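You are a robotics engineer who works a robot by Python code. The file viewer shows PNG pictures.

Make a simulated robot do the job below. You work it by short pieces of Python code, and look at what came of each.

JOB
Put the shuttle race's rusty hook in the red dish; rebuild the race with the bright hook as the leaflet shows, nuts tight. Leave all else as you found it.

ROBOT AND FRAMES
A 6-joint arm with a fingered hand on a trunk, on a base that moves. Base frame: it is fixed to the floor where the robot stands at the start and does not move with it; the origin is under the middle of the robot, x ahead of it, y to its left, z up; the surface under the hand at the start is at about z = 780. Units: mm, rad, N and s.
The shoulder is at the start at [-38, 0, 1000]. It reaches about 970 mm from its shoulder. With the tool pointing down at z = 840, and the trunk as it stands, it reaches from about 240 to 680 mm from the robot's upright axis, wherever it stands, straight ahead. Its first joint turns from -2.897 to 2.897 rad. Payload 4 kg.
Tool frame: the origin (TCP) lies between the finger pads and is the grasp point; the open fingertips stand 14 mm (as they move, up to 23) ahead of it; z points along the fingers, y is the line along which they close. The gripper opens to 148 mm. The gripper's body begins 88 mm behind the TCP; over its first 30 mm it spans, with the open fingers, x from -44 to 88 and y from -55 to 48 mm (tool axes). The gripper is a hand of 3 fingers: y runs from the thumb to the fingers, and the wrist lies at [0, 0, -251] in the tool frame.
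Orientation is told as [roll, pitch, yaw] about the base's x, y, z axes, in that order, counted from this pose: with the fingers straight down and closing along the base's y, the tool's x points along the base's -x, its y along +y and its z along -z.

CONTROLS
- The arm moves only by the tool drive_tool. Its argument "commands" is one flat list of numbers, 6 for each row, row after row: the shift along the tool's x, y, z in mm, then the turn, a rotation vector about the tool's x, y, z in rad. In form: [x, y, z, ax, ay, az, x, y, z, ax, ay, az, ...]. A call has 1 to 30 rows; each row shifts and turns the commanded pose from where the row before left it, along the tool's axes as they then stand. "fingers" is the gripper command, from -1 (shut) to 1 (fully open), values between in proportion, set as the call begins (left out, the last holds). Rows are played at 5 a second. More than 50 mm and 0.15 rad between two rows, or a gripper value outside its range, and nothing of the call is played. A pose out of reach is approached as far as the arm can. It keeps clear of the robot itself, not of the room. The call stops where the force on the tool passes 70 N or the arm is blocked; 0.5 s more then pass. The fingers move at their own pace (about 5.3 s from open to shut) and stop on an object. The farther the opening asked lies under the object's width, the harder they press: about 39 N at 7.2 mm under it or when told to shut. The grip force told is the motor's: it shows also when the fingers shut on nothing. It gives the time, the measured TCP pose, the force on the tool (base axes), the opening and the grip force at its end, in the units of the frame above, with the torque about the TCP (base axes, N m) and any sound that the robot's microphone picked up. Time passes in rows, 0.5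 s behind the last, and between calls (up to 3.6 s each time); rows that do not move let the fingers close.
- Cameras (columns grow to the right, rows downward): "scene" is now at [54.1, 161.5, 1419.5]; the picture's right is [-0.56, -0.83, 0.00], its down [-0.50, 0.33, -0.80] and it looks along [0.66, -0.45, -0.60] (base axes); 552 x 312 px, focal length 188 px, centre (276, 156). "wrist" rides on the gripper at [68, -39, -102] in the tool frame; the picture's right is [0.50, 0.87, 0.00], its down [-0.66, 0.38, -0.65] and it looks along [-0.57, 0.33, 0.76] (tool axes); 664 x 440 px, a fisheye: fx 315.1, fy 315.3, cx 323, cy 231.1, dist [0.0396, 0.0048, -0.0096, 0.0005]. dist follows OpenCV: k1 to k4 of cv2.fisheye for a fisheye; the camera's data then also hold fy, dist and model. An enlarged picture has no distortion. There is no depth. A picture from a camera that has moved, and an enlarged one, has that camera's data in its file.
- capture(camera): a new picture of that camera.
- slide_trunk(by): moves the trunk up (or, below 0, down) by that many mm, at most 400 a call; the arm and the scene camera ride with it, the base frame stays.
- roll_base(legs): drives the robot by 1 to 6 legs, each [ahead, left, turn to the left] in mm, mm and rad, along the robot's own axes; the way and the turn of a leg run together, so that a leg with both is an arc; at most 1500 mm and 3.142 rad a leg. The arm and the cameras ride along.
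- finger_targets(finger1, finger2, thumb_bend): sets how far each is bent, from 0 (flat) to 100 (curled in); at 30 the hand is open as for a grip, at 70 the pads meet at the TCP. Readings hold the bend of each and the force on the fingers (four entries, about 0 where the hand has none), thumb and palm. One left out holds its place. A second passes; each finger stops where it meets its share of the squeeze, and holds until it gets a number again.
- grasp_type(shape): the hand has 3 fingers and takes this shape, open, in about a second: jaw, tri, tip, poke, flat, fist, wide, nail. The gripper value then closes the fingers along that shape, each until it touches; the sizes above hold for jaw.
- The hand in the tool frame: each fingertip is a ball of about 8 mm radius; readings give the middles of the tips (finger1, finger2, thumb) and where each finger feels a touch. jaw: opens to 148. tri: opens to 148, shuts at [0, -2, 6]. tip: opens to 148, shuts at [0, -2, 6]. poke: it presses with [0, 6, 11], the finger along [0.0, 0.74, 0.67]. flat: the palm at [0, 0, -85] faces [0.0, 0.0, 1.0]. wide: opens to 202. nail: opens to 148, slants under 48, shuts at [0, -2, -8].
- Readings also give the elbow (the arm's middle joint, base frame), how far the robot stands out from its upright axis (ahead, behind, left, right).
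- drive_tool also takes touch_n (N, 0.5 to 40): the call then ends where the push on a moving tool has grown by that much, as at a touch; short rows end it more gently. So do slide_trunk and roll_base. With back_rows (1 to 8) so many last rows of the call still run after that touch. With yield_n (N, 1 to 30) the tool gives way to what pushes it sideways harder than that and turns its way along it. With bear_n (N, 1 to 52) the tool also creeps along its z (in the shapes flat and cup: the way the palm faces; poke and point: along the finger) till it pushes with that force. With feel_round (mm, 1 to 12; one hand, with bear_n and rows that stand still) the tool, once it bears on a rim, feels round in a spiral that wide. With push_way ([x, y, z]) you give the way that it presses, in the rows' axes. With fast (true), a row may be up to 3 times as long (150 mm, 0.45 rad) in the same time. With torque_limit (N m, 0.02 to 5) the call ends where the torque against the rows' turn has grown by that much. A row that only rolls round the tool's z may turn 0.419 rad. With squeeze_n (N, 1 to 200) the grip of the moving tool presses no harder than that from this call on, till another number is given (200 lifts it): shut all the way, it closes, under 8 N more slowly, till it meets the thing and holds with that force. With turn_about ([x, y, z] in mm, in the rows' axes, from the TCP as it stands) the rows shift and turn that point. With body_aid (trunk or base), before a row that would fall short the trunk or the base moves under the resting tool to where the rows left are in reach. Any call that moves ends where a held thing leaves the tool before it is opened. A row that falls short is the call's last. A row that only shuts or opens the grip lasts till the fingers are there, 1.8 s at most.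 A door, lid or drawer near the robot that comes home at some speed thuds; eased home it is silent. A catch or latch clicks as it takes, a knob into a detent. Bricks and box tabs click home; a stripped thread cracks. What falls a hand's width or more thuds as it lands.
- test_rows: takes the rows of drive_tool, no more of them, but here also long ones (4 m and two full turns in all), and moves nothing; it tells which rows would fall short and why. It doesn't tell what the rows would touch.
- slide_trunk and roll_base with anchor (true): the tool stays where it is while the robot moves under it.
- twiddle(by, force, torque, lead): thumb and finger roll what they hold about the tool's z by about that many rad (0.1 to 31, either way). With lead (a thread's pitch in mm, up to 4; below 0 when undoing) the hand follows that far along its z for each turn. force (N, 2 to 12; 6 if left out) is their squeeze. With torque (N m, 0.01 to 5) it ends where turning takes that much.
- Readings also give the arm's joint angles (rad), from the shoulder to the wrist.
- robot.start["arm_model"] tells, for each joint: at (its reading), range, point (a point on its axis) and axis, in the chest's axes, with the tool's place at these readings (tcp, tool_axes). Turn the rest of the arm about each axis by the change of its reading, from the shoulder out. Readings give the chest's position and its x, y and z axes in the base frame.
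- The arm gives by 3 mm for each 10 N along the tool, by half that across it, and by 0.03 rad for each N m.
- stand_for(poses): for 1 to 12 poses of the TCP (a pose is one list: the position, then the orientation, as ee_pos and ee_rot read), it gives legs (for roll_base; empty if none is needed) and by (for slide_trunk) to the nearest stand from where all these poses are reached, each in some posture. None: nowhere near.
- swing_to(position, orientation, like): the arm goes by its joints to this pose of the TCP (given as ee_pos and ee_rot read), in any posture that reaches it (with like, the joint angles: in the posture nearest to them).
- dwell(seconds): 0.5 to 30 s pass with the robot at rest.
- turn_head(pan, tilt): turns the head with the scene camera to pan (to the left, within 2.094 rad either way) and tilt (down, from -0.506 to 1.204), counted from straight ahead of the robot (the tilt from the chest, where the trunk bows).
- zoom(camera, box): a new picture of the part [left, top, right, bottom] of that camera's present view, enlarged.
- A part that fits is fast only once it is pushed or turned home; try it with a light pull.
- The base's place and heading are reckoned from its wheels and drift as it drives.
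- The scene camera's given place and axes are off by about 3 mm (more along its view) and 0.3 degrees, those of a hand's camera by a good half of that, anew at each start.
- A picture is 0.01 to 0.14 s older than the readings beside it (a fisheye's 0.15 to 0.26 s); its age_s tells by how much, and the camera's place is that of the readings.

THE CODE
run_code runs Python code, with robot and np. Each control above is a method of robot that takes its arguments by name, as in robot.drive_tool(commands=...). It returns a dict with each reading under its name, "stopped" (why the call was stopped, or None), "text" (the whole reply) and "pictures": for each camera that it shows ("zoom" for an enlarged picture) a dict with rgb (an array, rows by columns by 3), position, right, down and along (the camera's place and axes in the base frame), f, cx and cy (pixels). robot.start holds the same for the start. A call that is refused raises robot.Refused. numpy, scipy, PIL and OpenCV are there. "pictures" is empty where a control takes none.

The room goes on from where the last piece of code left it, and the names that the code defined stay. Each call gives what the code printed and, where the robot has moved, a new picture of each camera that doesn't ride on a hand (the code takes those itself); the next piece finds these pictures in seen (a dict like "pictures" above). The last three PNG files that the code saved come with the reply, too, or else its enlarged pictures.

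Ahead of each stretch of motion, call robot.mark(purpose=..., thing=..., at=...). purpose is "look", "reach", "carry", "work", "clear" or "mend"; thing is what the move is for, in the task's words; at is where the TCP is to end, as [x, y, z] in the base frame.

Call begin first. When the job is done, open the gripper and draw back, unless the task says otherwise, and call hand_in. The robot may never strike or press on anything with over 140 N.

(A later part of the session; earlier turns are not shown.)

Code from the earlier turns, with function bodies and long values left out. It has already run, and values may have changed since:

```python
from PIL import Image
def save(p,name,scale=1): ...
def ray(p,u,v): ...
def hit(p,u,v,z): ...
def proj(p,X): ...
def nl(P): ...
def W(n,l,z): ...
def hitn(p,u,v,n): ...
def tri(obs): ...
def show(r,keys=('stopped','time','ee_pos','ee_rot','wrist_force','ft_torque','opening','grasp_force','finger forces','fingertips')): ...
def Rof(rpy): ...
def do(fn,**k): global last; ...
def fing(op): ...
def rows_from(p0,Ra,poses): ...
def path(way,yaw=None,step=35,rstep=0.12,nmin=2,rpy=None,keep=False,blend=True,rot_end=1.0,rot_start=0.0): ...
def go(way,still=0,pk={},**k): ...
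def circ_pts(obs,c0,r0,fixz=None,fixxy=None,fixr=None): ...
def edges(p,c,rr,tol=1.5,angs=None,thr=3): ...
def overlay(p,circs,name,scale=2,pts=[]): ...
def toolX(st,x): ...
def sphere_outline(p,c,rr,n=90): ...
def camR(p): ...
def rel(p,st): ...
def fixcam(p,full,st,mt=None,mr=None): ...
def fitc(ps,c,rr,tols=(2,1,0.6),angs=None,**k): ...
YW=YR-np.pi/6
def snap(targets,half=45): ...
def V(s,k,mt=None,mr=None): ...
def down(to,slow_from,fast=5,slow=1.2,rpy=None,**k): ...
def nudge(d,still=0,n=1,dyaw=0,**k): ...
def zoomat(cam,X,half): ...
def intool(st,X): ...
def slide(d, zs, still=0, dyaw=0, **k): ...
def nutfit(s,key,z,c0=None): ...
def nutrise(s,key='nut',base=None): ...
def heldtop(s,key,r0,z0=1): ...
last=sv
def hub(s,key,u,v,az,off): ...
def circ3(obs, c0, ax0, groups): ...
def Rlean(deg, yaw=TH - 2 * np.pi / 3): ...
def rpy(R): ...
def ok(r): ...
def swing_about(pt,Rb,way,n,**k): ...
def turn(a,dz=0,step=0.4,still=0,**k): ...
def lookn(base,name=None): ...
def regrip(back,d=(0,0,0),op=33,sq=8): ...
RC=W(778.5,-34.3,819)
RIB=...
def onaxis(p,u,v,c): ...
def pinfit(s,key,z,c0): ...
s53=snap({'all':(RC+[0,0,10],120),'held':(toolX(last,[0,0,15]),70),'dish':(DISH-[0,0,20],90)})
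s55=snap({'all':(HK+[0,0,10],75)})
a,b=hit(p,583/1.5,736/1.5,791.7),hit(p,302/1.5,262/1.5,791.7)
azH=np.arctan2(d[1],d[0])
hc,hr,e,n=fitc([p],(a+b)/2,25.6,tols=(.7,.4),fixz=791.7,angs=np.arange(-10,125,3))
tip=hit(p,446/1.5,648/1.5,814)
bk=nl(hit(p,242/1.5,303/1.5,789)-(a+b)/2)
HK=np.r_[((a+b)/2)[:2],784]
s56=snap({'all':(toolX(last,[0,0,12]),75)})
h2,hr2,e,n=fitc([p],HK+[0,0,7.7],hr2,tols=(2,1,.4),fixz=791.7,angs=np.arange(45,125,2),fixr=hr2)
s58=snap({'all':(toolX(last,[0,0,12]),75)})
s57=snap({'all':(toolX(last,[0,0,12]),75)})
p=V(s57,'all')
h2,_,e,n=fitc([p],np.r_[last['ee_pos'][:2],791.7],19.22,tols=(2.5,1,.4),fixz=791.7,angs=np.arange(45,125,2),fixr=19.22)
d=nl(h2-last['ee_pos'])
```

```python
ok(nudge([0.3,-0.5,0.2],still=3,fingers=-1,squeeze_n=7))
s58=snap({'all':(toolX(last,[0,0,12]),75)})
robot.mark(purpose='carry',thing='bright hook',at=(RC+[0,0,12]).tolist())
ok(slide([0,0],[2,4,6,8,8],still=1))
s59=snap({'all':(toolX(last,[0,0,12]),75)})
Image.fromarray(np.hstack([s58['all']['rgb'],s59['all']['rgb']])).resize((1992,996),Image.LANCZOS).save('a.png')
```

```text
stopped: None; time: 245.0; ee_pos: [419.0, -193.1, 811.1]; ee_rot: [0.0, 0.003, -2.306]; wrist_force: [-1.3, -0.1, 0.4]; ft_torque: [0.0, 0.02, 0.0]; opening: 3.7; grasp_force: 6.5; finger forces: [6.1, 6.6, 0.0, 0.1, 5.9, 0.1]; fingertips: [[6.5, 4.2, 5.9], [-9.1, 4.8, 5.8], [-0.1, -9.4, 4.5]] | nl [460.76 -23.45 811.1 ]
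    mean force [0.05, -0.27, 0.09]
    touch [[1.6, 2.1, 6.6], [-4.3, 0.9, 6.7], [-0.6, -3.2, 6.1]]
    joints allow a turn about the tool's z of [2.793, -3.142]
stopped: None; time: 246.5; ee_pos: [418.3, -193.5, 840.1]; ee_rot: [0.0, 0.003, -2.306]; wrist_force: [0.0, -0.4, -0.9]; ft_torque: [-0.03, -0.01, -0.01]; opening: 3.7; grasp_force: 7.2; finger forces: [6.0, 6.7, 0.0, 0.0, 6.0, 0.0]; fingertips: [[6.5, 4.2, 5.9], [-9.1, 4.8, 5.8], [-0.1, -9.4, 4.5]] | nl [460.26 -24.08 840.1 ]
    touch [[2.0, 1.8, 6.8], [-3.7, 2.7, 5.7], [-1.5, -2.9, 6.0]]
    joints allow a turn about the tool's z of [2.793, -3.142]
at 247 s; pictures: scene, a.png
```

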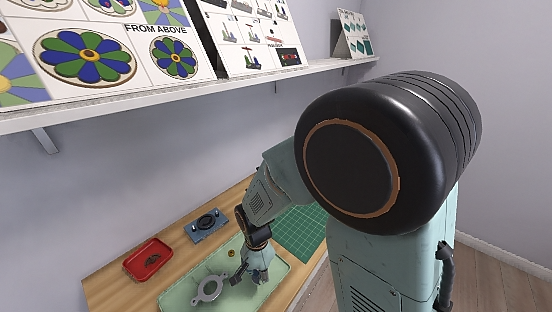

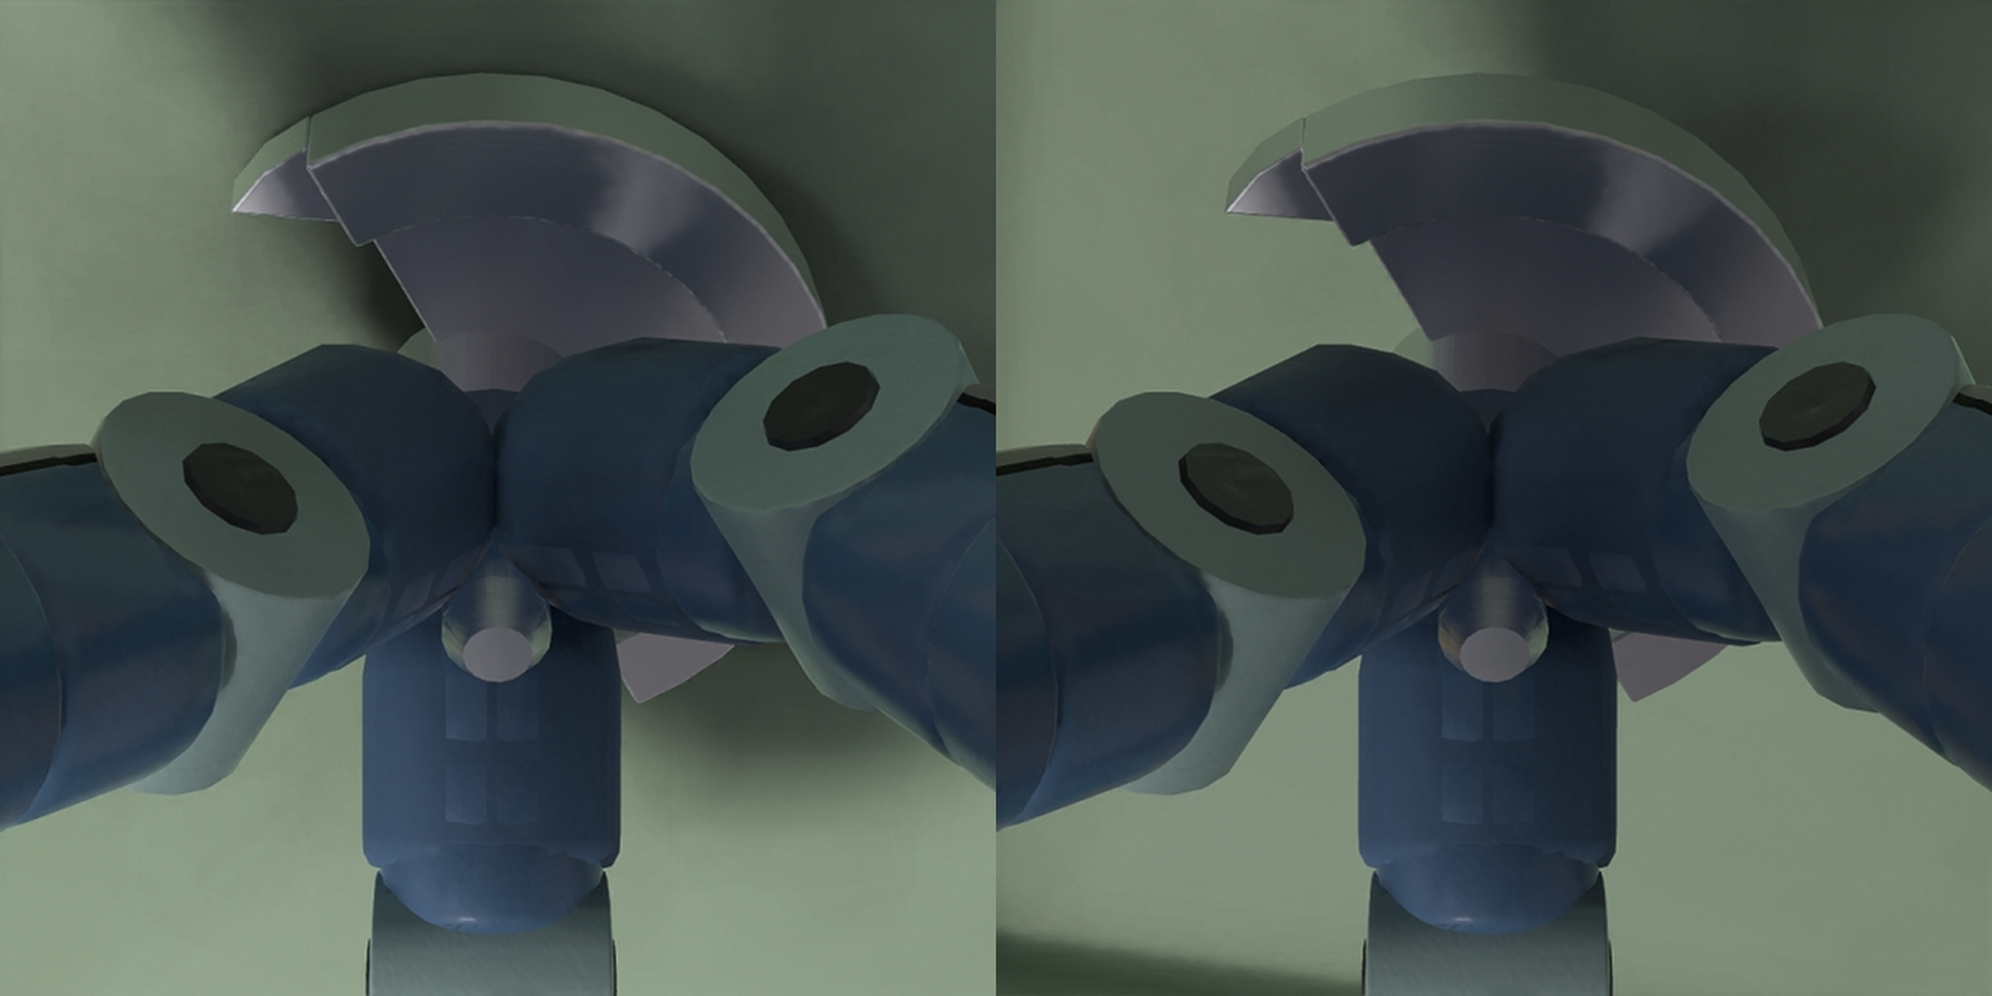

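```python
p=V(s58,'all'); st=s58['st']
for z in (791,791.7,792.5):
    a,b=hit(p,639/1.5,702/1.5,z),hit(p,309/1.5,166/1.5,z); d=nl(b-a); print(intool(st,(a+b)/2),np.linalg.norm(d),np.degrees(np.arctan2(d[1],d[0])))
azH=np.arctan2(d[1],d[0]); YH=st['ee_rot'][2]+np.radians(86.3)-azH; print(YH)
ok(go([W(520,-26,868),W(765,-34,868),RC+[0,0,28]],yaw=YH,step=32,still=2))
s60=snap({'all':(toolX(last,[0,0,12]),75),'wide':(RC-[0,0,8],125)})
overlay(V(s60,'wide'),[(RC-[0,0,8],26.5),(RC-[0,0,8.5],36.5)],'a.png',2); save(zoomat('scene',RC+[0,0,5],22),'b.png',2)
```

```text
[-0.91  0.04 20.1 ] 51.572194822355485 127.47140809442735
[-0.53 -0.19 19.4 ] 51.281065885531035 127.47140809442736
[-0.09 -0.44 18.6 ] 50.94834710058884 127.47140809442735
-3.0245766289300016
stopped: None; time: 249.7; ee_pos: [708.7, -324.1, 846.3]; ee_rot: [0.002, -0.001, -3.024]; wrist_force: [-0.4, -0.2, -0.8]; ft_torque: [-0.02, -0.02, -0.02]; opening: 4.5; grasp_force: 6.5; finger forces: [6.5, 7.2, 0.1, 0.0, 6.0, 0.0]; fingertips: [[7.1, 4.7, 4.6], [-8.5, 5.1, 4.9], [-0.1, -9.4, 4.5]] | nl [778.4  -37.33 846.3 ]
    mean force [0.02, -0.73, -0.37]
    touch [[1.5, 2.1, 5.4], [-3.8, 2.5, 5.8], [-0.9, -2.9, 5.4]]
    joints allow a turn about the tool's z of [1.92, -3.84]
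at 250 s; pictures: scene, a.png, b.png
```

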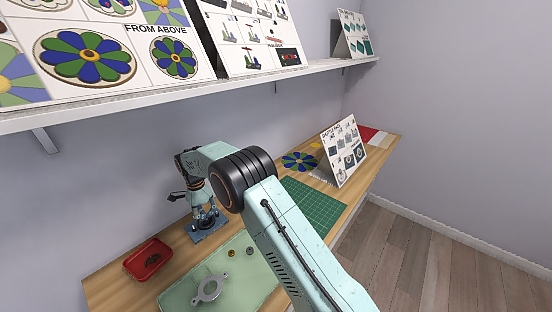

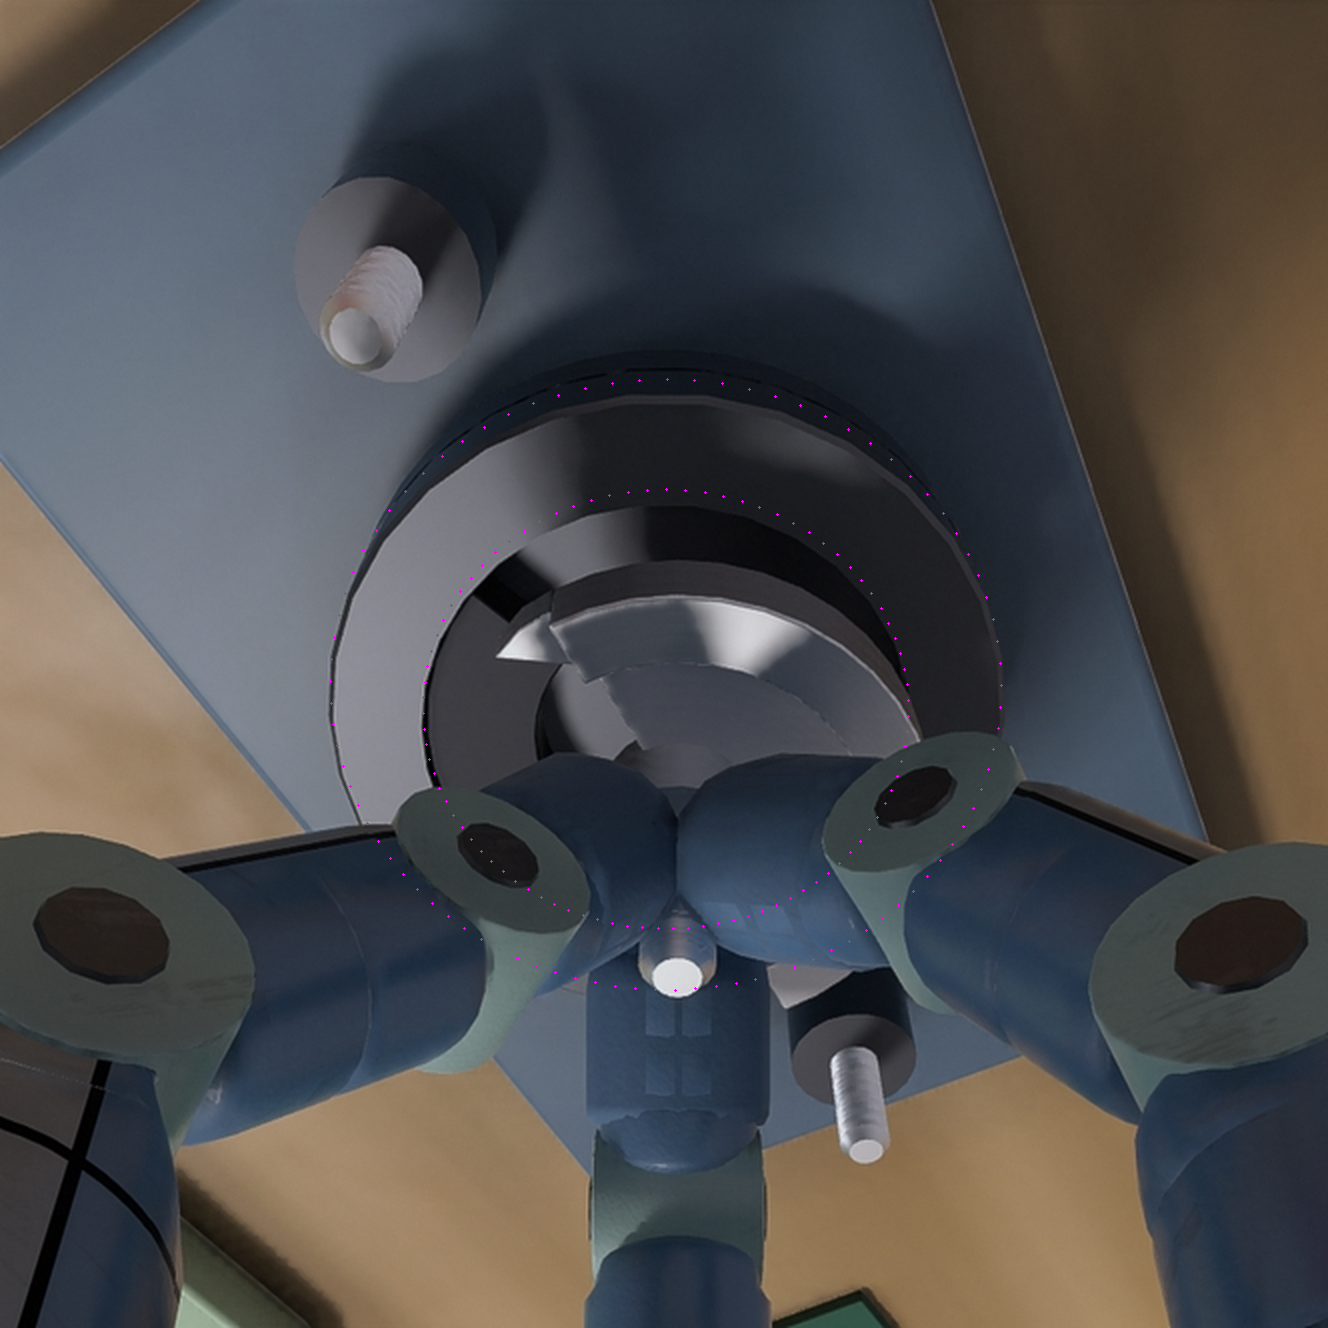

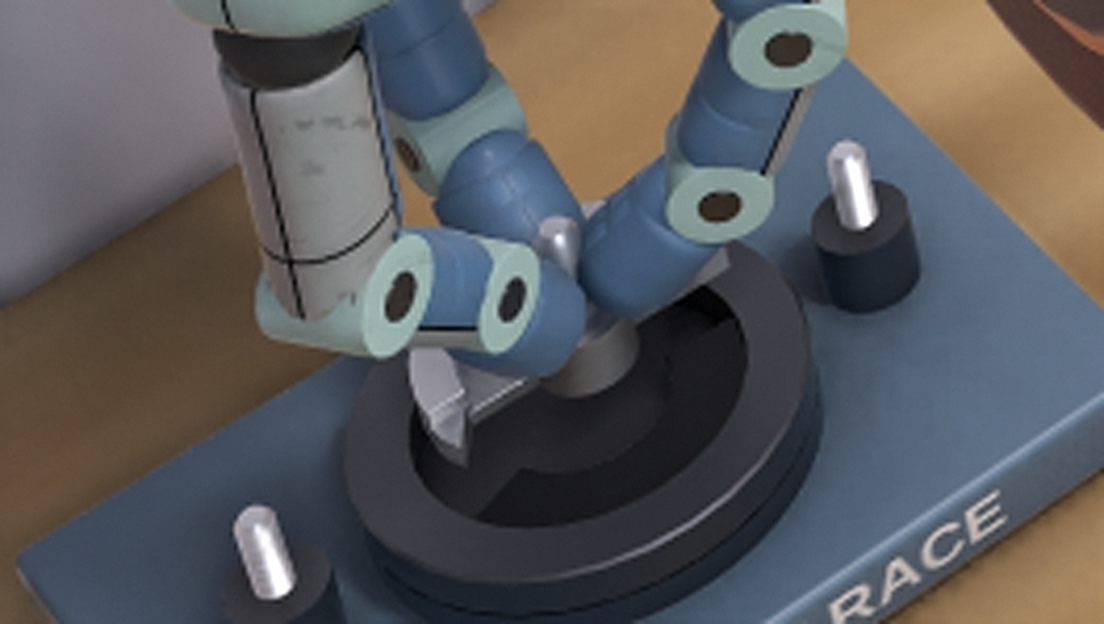

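```python
def hookoff(s):
    st=s['st']; p=V(s,'wide'); pa=V(s,'all')
    pk,pr,e,n=fitc([p],RC-[0,0,8],26.5,tols=(2.4,1,.4),fixz=811,angs=np.arange(25,160,2.5))
    zt=st['ee_pos'][2]-19.0
    hc,hr,e2,n2=fitc([pa],toolX(st,[-0.3,-0.3,19]),25.3,tols=(.6,.4),fixz=zt,angs=np.arange(0,84,2.),fixr=25.25)
    print('pocket',nl(pk),round(pr,2),round(e,3),n,'hook',nl(hc),intool(st,hc),round(e2,3),n2,'d',nl(pk-hc))
    return nl(pk-hc)
d=hookoff(s60)
p=V(s60,'wide')
for z in (810,811,812):
    a,b=hit(p,853/2,1059/2,z),hit(p,388/2,279/2,z); dd=nl(b-a); print(z,nl((a+b)/2),np.linalg.norm(dd),np.degrees(np.arctan2(dd[1],dd[0])))
for z in (826,827,828):
    a,b=hit(p,866/2,1151/2,z),hit(p,354/2,336/2,z); dd=nl(b-a); print(z,nl((a+b)/2),np.linalg.norm(dd),np.degrees(np.arctan2(dd[1],dd[0])))
a,b=hit(p,783/2,1009/2,827.3),hit(p,551/2,625/2,827.3); dd=nl(b-a); print('hook',nl((a+b)/2),np.linalg.norm(dd),np.degrees(np.arctan2(dd[1],dd[0])))
q=V(s53,'all'); a,b=hit(q,169/1.5,492/1.5,811),hit(q,827/1.5,496/1.5,811); print('ref',nl((a+b)/2),np.linalg.norm(b-a))
```

```text
pocket [777.53 -35.86 811.  ] 26.83 0.034 54 hook [778.55 -37.05 827.3 ] [ 0.29 -0.21 19.  ] 0.056 33 d [ -1.02   1.18 -16.3 ]
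810 [777.43 -35.96 810.  ] 105.79689237275083 86.43341021109221
811 [777.73 -35.49 811.  ] 105.04040592418251 86.43341021109222
812 [778.02 -35.02 812.  ] 104.28391947561418 86.43341021109224
826 [776.87 -36.67 826.  ] 106.55173070056809 86.56863316360523
827 [777.21 -36.13 827.  ] 105.69142260493044 86.5686331636052
828 [777.55 -35.59 828.  ] 104.83111450929293 86.56863316360521
hook [778.16 -37.44 827.3 ] 51.52093171226478 85.8664257838629
ref [777.92 -34.68 811.  ] 103.91844383672539
at 250 s; pictures: none, as the robot has not moved
```

```python
ok(slide([-0.7,1.5],[-2,-2,-1.6],still=2))
s61=snap({'all':(toolX(last,[0,0,12]),75),'wide':(RC-[0,0,8],125)}); d=hookoff(s61)
save(s61['wide'],'a.png',1.5)
```

```text
stopped: None; time: 250.8; ee_pos: [708.5, -321.6, 838.8]; ee_rot: [0.001, -0.001, -3.034]; wrist_force: [-1.1, -0.4, -0.3]; ft_torque: [-0.01, 0.02, -0.02]; opening: 4.4; grasp_force: 7.1; finger forces: [6.2, 6.9, 0.0, 0.0, 5.9, 0.0]; fingertips: [[7.1, 4.7, 4.6], [-8.5, 5.1, 4.9], [-0.1, -9.4, 4.5]] | nl [777.28 -35.08 838.8 ]
    mean force [0.21, 0.02, -0.06]
    touch [[2.1, 1.8, 4.6], [-4.4, 2.8, 4.7], [-0.5, -2.7, 5.4]]
    joints allow a turn about the tool's z of [1.92, -3.84]
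pocket [778.97 -34.37 811.  ] 26.49 0.048 51 hook [777.47 -34.82 819.8 ] [ 0.31 -0.16 19.  ] 0.066 39 d [ 1.5   0.46 -8.8 ]
at 251 s; pictures: scene, a.png
```

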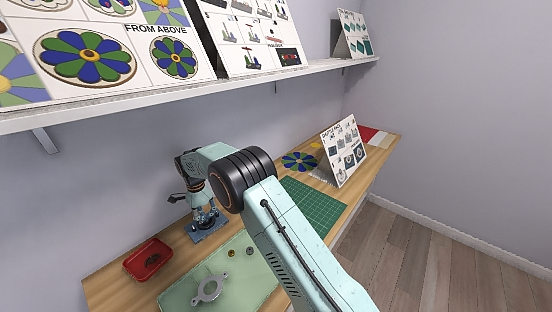

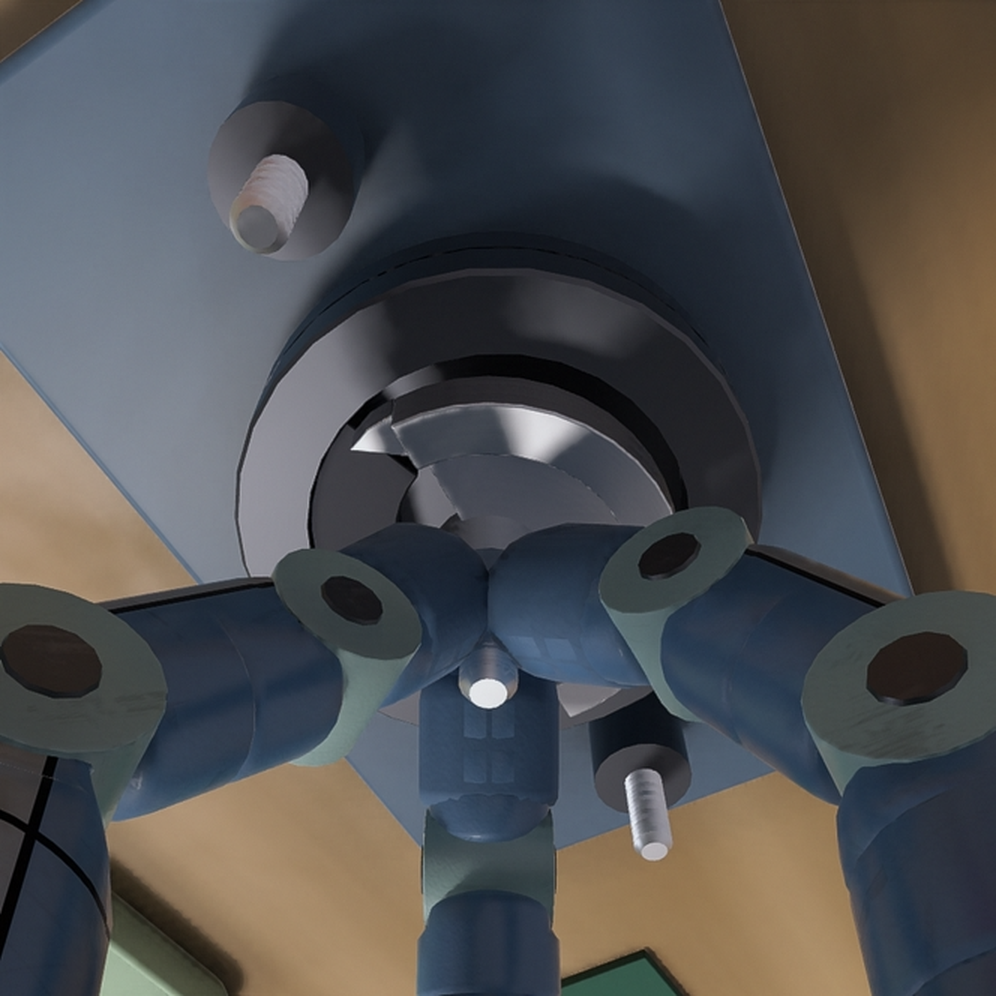

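```python
robot.mark(purpose='carry',thing='bright hook',at=(RC+[0,0,11]).tolist())
r=slide([0.7,0.3],[-0.3,-0.7]+[-0.9]*12,touch_n=2.5); show(r)
s62=snap({'all':(toolX(last,[0,0,12]),75),'wide':(RC-[0,0,8],125)}); d=hookoff(s62)
save(s62['wide'],'a.png',1.5); save(zoomat('scene',RC,20),'b.png',2)
```

```text
stopped: None; time: 253.8; ee_pos: [711.2, -320.7, 828.8]; ee_rot: [0.003, -0.001, -3.034]; wrist_force: [0.0, -0.1, 0.4]; ft_torque: [-0.02, -0.01, 0.0]; opening: 4.1; grasp_force: 6.8; finger forces: [7.5, 7.0, 0.0, 0.0, 5.9, 0.0]; fingertips: [[7.1, 4.7, 4.6], [-8.5, 5.1, 4.9], [-0.1, -9.4, 4.5]] | nl [779.45 -33.24 828.8 ]
    touch [[2.3, 1.6, 6.0], [-3.8, 1.4, 5.6], [-0.6, -2.6, 5.3]]
    joints allow a turn about the tool's z of [1.92, -3.84]
pocket [778.97 -33.22 811.  ] 26.18 0.091 45 hook [779.6  -32.98 809.8 ] [ 0.27 -0.23 19.  ] 0.046 42 d [-0.63 -0.24  1.2 ]
at 254 s; pictures: scene, a.png, b.png
```

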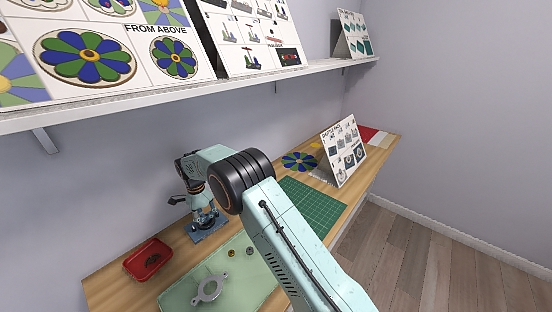

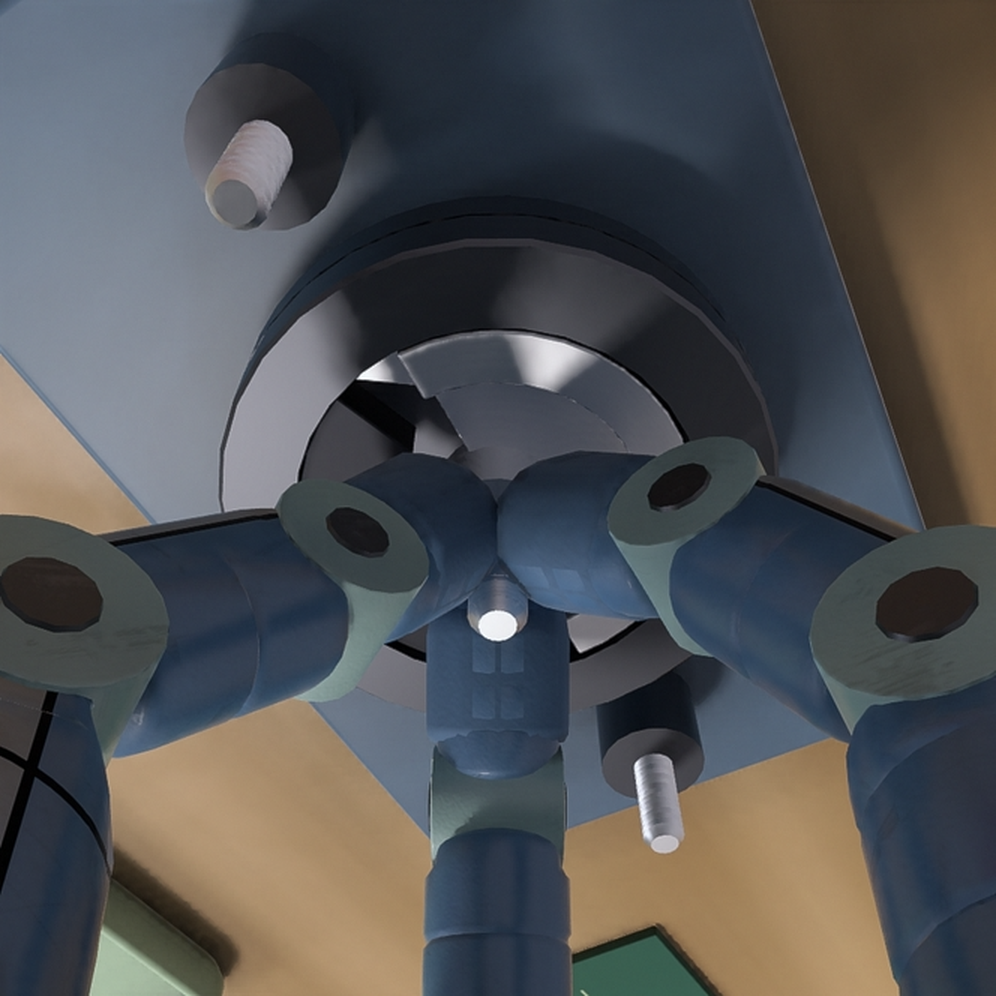

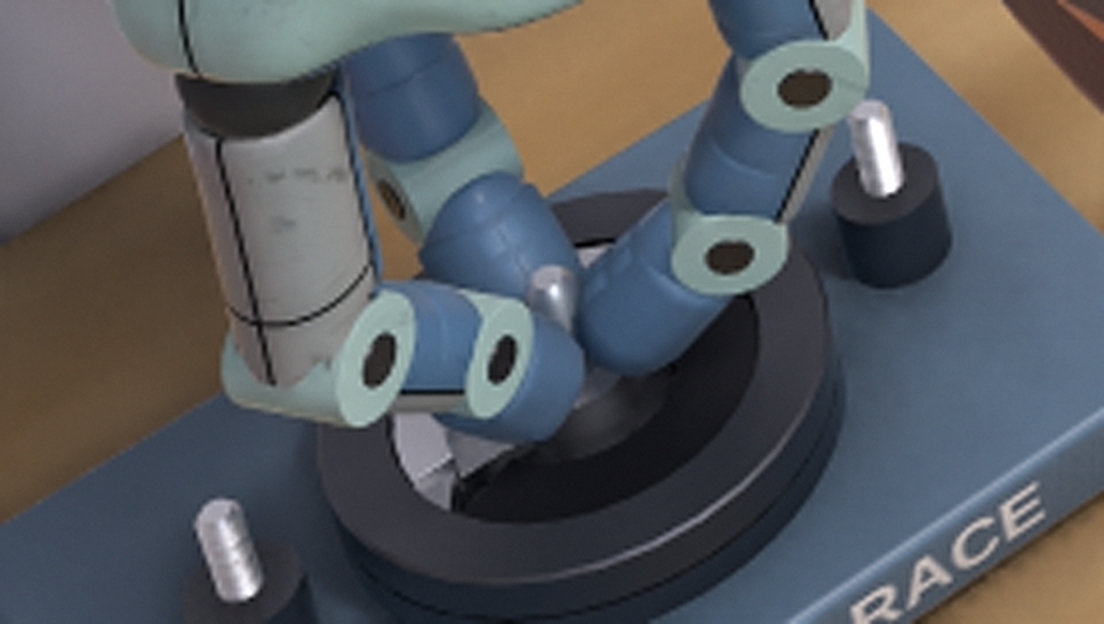

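```python
r=slide([-0.2,-0.1],[-0.5]*4,touch_n=2.0); show(r)
robot.mark(purpose='clear',thing='bright hook',at=(RC+[0,0,48]).tolist())
ok(do('drive_tool',commands=[0.]*6,fingers=fing(24)))
ok(slide([0,0],[5,10,12,10],fingers=fing(60)))
s63=snap({'wide':(RC-[0,0,8],100)})
save(s63['wide'],'a.png',1.5); save(zoomat('scene',RC,22),'b.png',2)
```

```text
stopped: stopped in row 3: the force on the tool changed by as much as was asked; the commanded pose now lies on the row's line, as far along as the tool got; time: 254.9; ee_pos: [711.1, -320.7, 828.8]; ee_rot: [0.001, -0.001, -3.034]; wrist_force: [0.0, 0.8, 0.4]; ft_torque: [0.01, 0.02, -0.02]; opening: 4.2; grasp_force: 6.7; finger forces: [6.7, 7.1, 0.0, 0.0, 6.1, 0.0]; fingertips: [[7.1, 4.7, 4.6], [-8.5, 5.1, 4.9], [-0.1, -9.4, 4.5]] | nl [779.36 -33.28 828.8 ]
    touch [[2.1, 1.6, 4.9], [-3.6, 2.3, 4.8], [-1.4, -3.5, 5.1]]
    joints allow a turn about the tool's z of [1.92, -3.84]
    stopped in row 3 the force on the tool changed by as much as was asked; the commanded pose now lies on the row's line, as far along as the tool got
stopped: None; time: 255.9; ee_pos: [711.1, -320.8, 828.6]; ee_rot: [0.001, -0.001, -3.034]; wrist_force: [-0.6, -0.3, 0.8]; ft_torque: [-0.01, 0.01, -0.01]; opening: 25.0; grasp_force: 0.0; finger forces: [0.1, 0.0, 0.0, 0.0, 0.1, 0.0]; fingertips: [[16.9, 10.1, 4.6], [-17.0, 10.2, 6.1], [-0.4, -19.3, 6.2]] | nl [779.4  -33.37 828.6 ]
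    mean force [0.22, 0.26, 0.63]
    joints allow a turn about the tool's z of [1.92, -3.84]
stopped: None; time: 257.2; ee_pos: [710.8, -320.1, 867.0]; ee_rot: [0.003, -0.001, -3.034]; wrist_force: [-0.7, -0.3, -0.9]; ft_torque: [0.02, 0.0, -0.01]; opening: 60.9; grasp_force: 0.2; finger forces: [0.0, 0.0, 0.0, 0.0, 0.0, 0.0]; fingertips: [[33.4, 19.4, 4.7], [-33.4, 19.3, 6.0], [-1.0, -38.3, 5.9]] | nl [778.86 -32.84 867.  ]
    joints allow a turn about the tool's z of [1.92, -3.84]
at 257 s; pictures: scene, a.png, b.png
```

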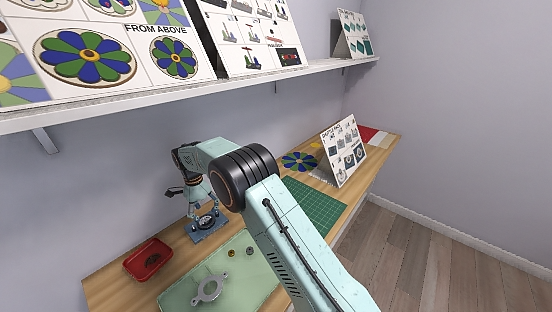

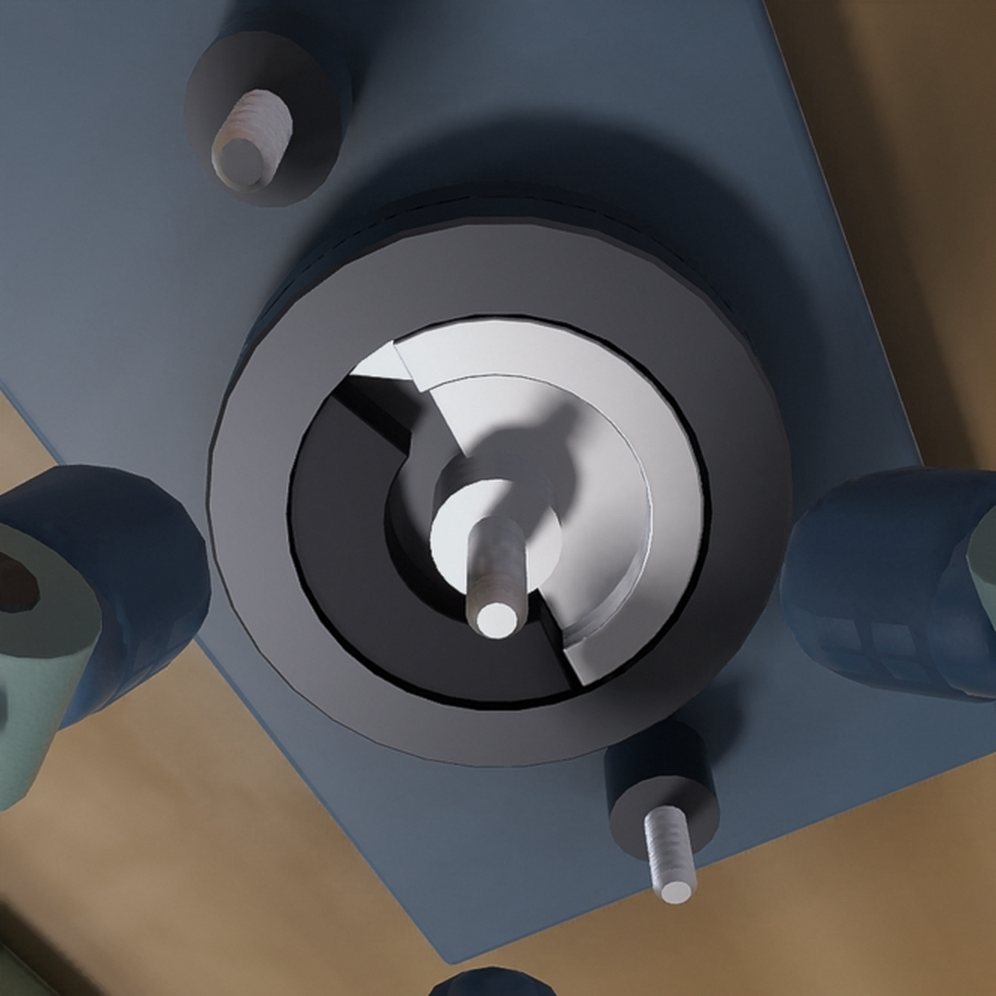

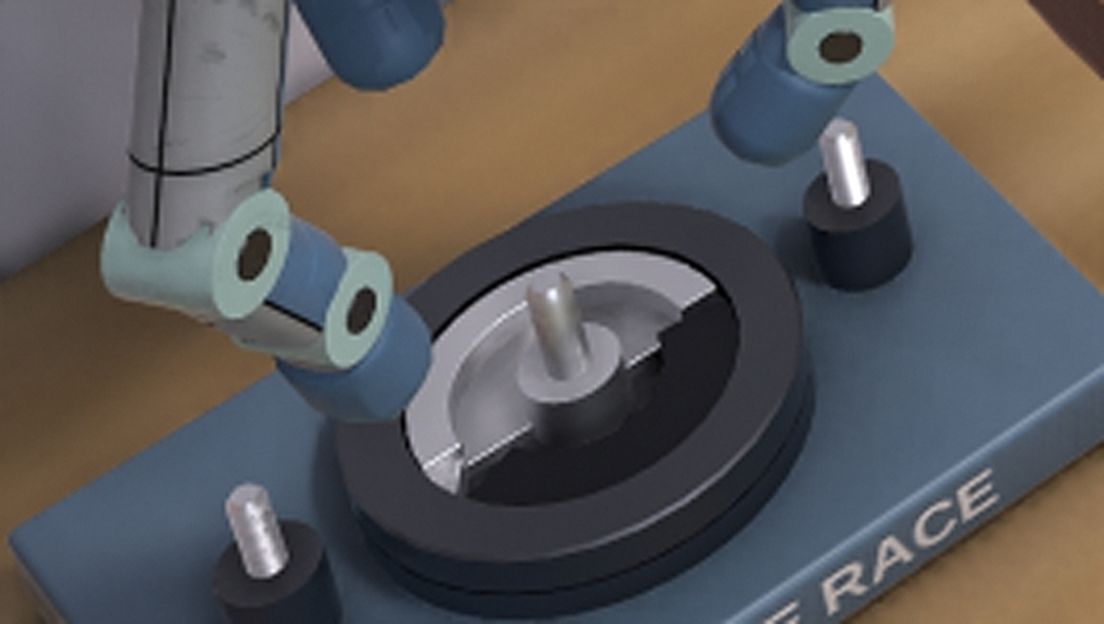

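```python
YH=YW-2.094
robot.mark(purpose='reach',thing='ring',at=RIB.tolist())
ok(go([W(580,77,866),RIB+[0,0,28]],yaw=YH,step=40,fingers=fing(84),still=2))
s64=snap({'wide':(RIB-[0,0,3],140)})
p=V(s64,'wide'); c,rr,e,n=fitc([p],np.r_[RIB[:2],797],21.5,tols=(3,1,.5),fixz=797); print(nl(c),rr,e,n,nl(c-last['ee_pos']))
ER=W(0.063,0.998,0)
for sg in (1,-1):
    h,r2,e,n=fitc([p],c+sg*52.1*ER,3.6,tols=(1.5,1,.5),fixz=797.3); print(nl(h-c),r2,e,n)
overlay(p,[(c,21.5),(c+52.1*ER,3.6),(c-52.1*ER,3.6)],'a.png',1.5); d=nl(c-last['ee_pos'])
```

```text
stopped: None; time: 259.6; ee_pos: [550.1, -126.0, 828.7]; ee_rot: [-0.003, 0.001, -3.052]; wrist_force: [-0.9, 0.8, 0.8]; ft_torque: [0.0, 0.0, 0.02]; opening: 82.8; grasp_force: 0.0; finger forces: [0.0, 0.1, 0.1, 0.0, 0.1, 0.1]; fingertips: [[42.1, 25.2, 5.0], [-43.1, 24.6, 5.6], [0.1, -49.7, 5.6]] | nl [557.51  87.59 828.7 ]
    mean force [0.26, -0.06, 0.41]
    joints allow a turn about the tool's z of [1.745, -4.189]
[558.27  89.   797.  ] 21.637408640795613 0.04271290372905767 71 [  0.76   1.41 -31.7 ]
[ 3.47 52.32  0.3 ] 3.7165882413809754 0.018706103070655455 72
[ -3.34 -51.99   0.3 ] 3.6864763495535446 0.048048348646526184 72
at 260 s; pictures: scene, a.png
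```

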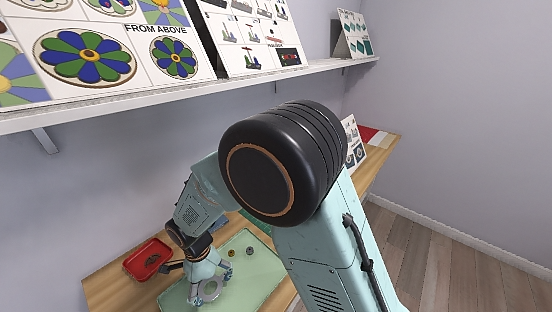

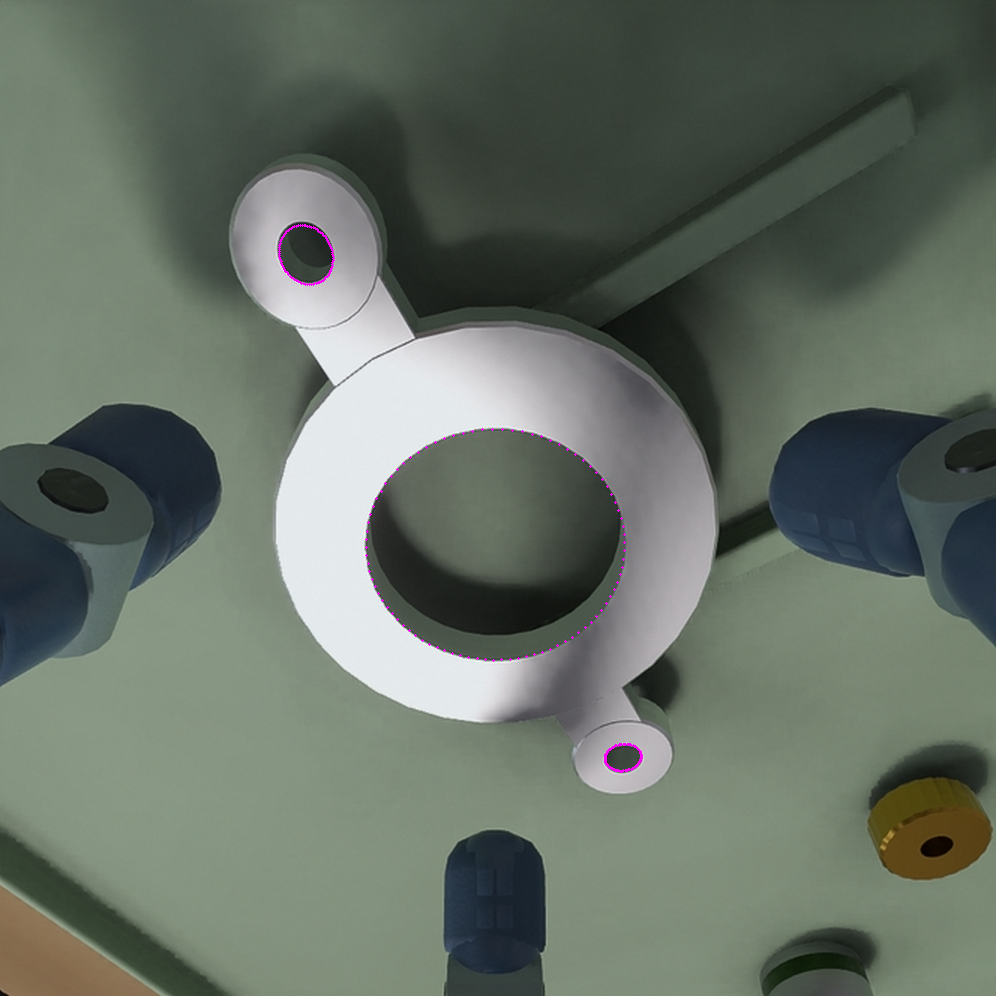

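```python
r=slide([d[0]*.8,d[1]*.8],[-4,-7,-7,-5,-3,-1.5,-0.7],still=1); show(r)
ok(do('drive_tool',commands=[0.]*6*4,fingers=-1,squeeze_n=7))
def ringfit(s,z=None,key='wide',ang=None):
    st=s['st']; p=V(s,key); z=st['ee_pos'][2]-3 if z is None else z
    c,rr,e,n=fitc([p],np.r_[st['ee_pos'][:2],z],21.5,tols=(2.5,1,.5),fixz=z); hs=[]
    for sg in (1,-1):
        h,r2,e2,n2=fitc([p],c+sg*52.1*ER,3.68,tols=(1.5,.8,.4),fixz=z+.3); hs.append(h); 
    dd=nl(hs[0]-hs[1]); print('ring',nl(c),intool(st,c),round(rr,2),round(e,3),n,'ears',nl(hs[0]-c),nl(hs[1]-c),np.linalg.norm(dd).round(2),np.degrees(np.arctan2(dd[1],dd[0])).round(2))
    return c,hs
s65=snap({'wide':(toolX(last,[0,0,5]),150)}); c,hs=ringfit(s65,797)
save(s65['wide'],'a.png',1.5)
```

```text
stopped: None; time: 261.3; ee_pos: [552.1, -125.5, 800.1]; ee_rot: [-0.005, 0.0, -3.05]; wrist_force: [-0.3, -0.4, 1.6]; ft_torque: [-0.04, -0.01, 0.03]; opening: 82.8; grasp_force: 0.1; finger forces: [0.0, 0.0, 0.0, 0.0, 0.1, 0.0]; fingertips: [[42.1, 25.2, 5.0], [-43.1, 24.6, 5.6], [0.1, -49.7, 5.6]] | nl [559.18  88.8  800.1 ]
    joints allow a turn about the tool's z of [1.745, -4.189]
stopped: None; time: 263.1; ee_pos: [552.2, -125.5, 799.7]; ee_rot: [-0.006, 0.004, -3.05]; wrist_force: [-0.4, 0.2, 0.3]; ft_torque: [-0.04, -0.02, -0.02]; opening: 66.1; grasp_force: 6.5; finger forces: [5.9, 5.2, 0.0, 0.0, 5.5, 0.1]; fingertips: [[36.3, 21.5, 5.5], [-34.7, 19.6, 4.9], [0.1, -40.8, 5.8]] | nl [559.27  88.83 799.7 ]
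    mean force [-0.07, 0.03, 0.18]
    touch [[30.6, 19.0, 6.3], [-29.9, 18.0, 5.5], [0.4, -35.0, 5.9]]
    joints allow a turn about the tool's z of [1.745, -4.189]
ring [560.29  89.01 797.  ] [0.98 0.32 2.7 ] 21.47 0.035 72 ears [ 3.34 51.92  0.3 ] [ -3.17 -51.45   0.3 ] 103.57 86.4
at 263 s; pictures: scene, a.png
```

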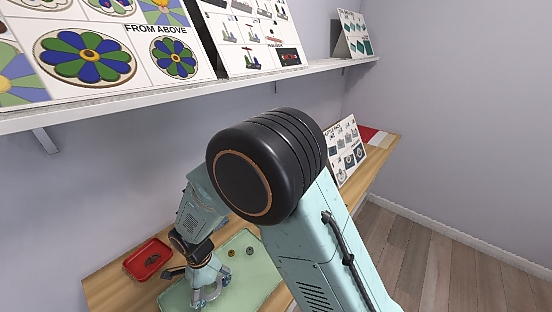

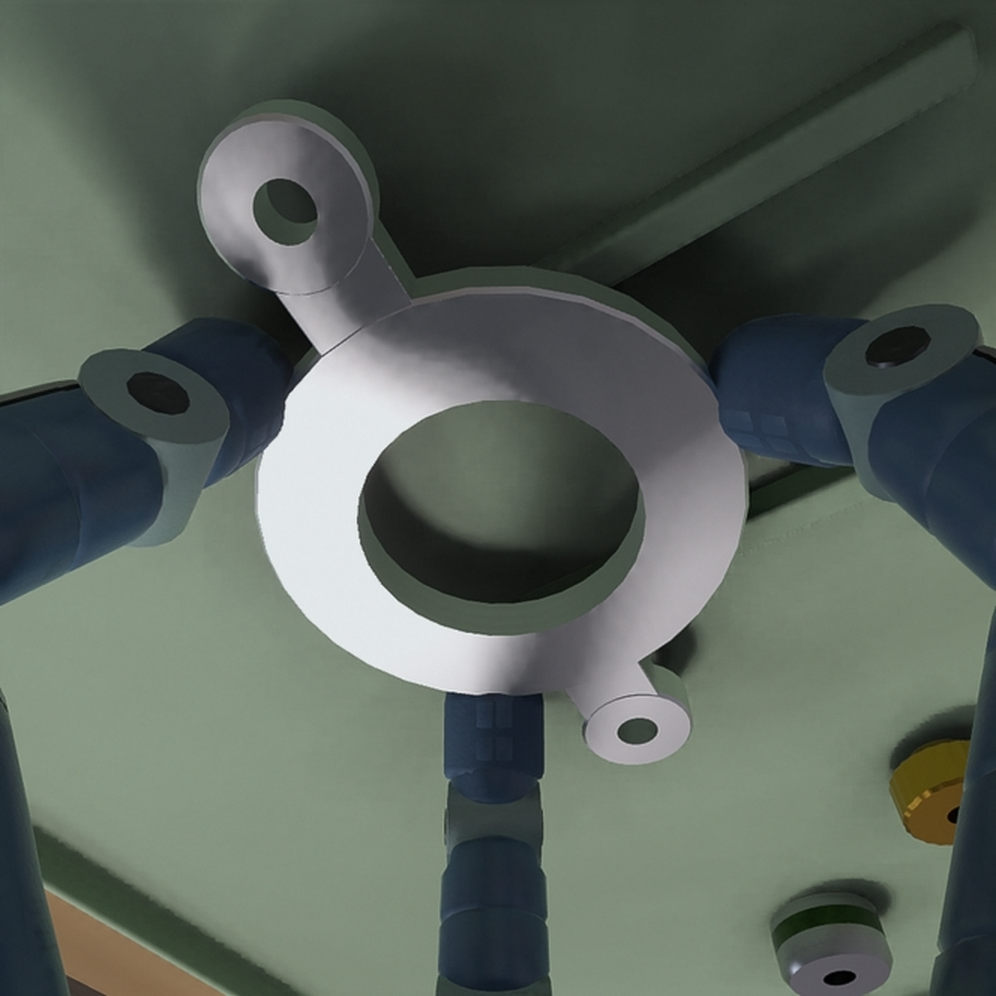

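```python
robot.mark(purpose='carry',thing='ring',at=(RC+[0,0,3]).tolist())
p0=np.array(last['ee_pos'])
ok(go([p0+[0,0,45],W(740,-14,872),RC+W(-1,0,44),RC+W(-1,0,29)],yaw=last['ee_rot'][2],step=28,still=2))
SL=W(781.7,17.5,828); SRt=W(775.2,-86.2,828)
s66=snap({'wide':(toolX(last,[0,0,10]),150),'sL':(SL,45),'sR':(SRt,45)}); c,hs=ringfit(s66)
save(s66['wide'],'a.png',1.5); Image.fromarray(np.hstack([s66['sL']['rgb'],s66['sR']['rgb']])).save('c.png'); save(zoomat('scene',RC+[0,0,10],25),'b.png',2)
```

```text
stopped: None; time: 266.4; ee_pos: [708.9, -321.8, 848.5]; ee_rot: [0.004, -0.003, -3.052]; wrist_force: [-0.6, -0.1, -0.8]; ft_torque: [-0.02, 0.02, 0.02]; opening: 66.1; grasp_force: 7.8; finger forces: [6.0, 5.2, 0.1, 0.1, 5.8, 0.0]; fingertips: [[36.3, 21.5, 5.5], [-34.7, 19.6, 4.9], [-0.3, -40.1, 6.2]] | nl [777.73 -35.12 848.5 ]
    mean force [-0.16, -0.07, -1.02]
    touch [[31.0, 17.3, 6.3], [-29.5, 18.2, 6.2], [1.2, -34.5, 6.2]]
    joints allow a turn about the tool's z of [1.92, -4.014]
ring [778.69 -35.1  845.5 ] [0.87 0.4  3.  ] 21.59 0.051 71 ears [ 3.69 52.08  0.3 ] [ -3.49 -52.08   0.3 ] 104.41 86.05
at 266 s; pictures: scene, a.png, c.png, b.png
```

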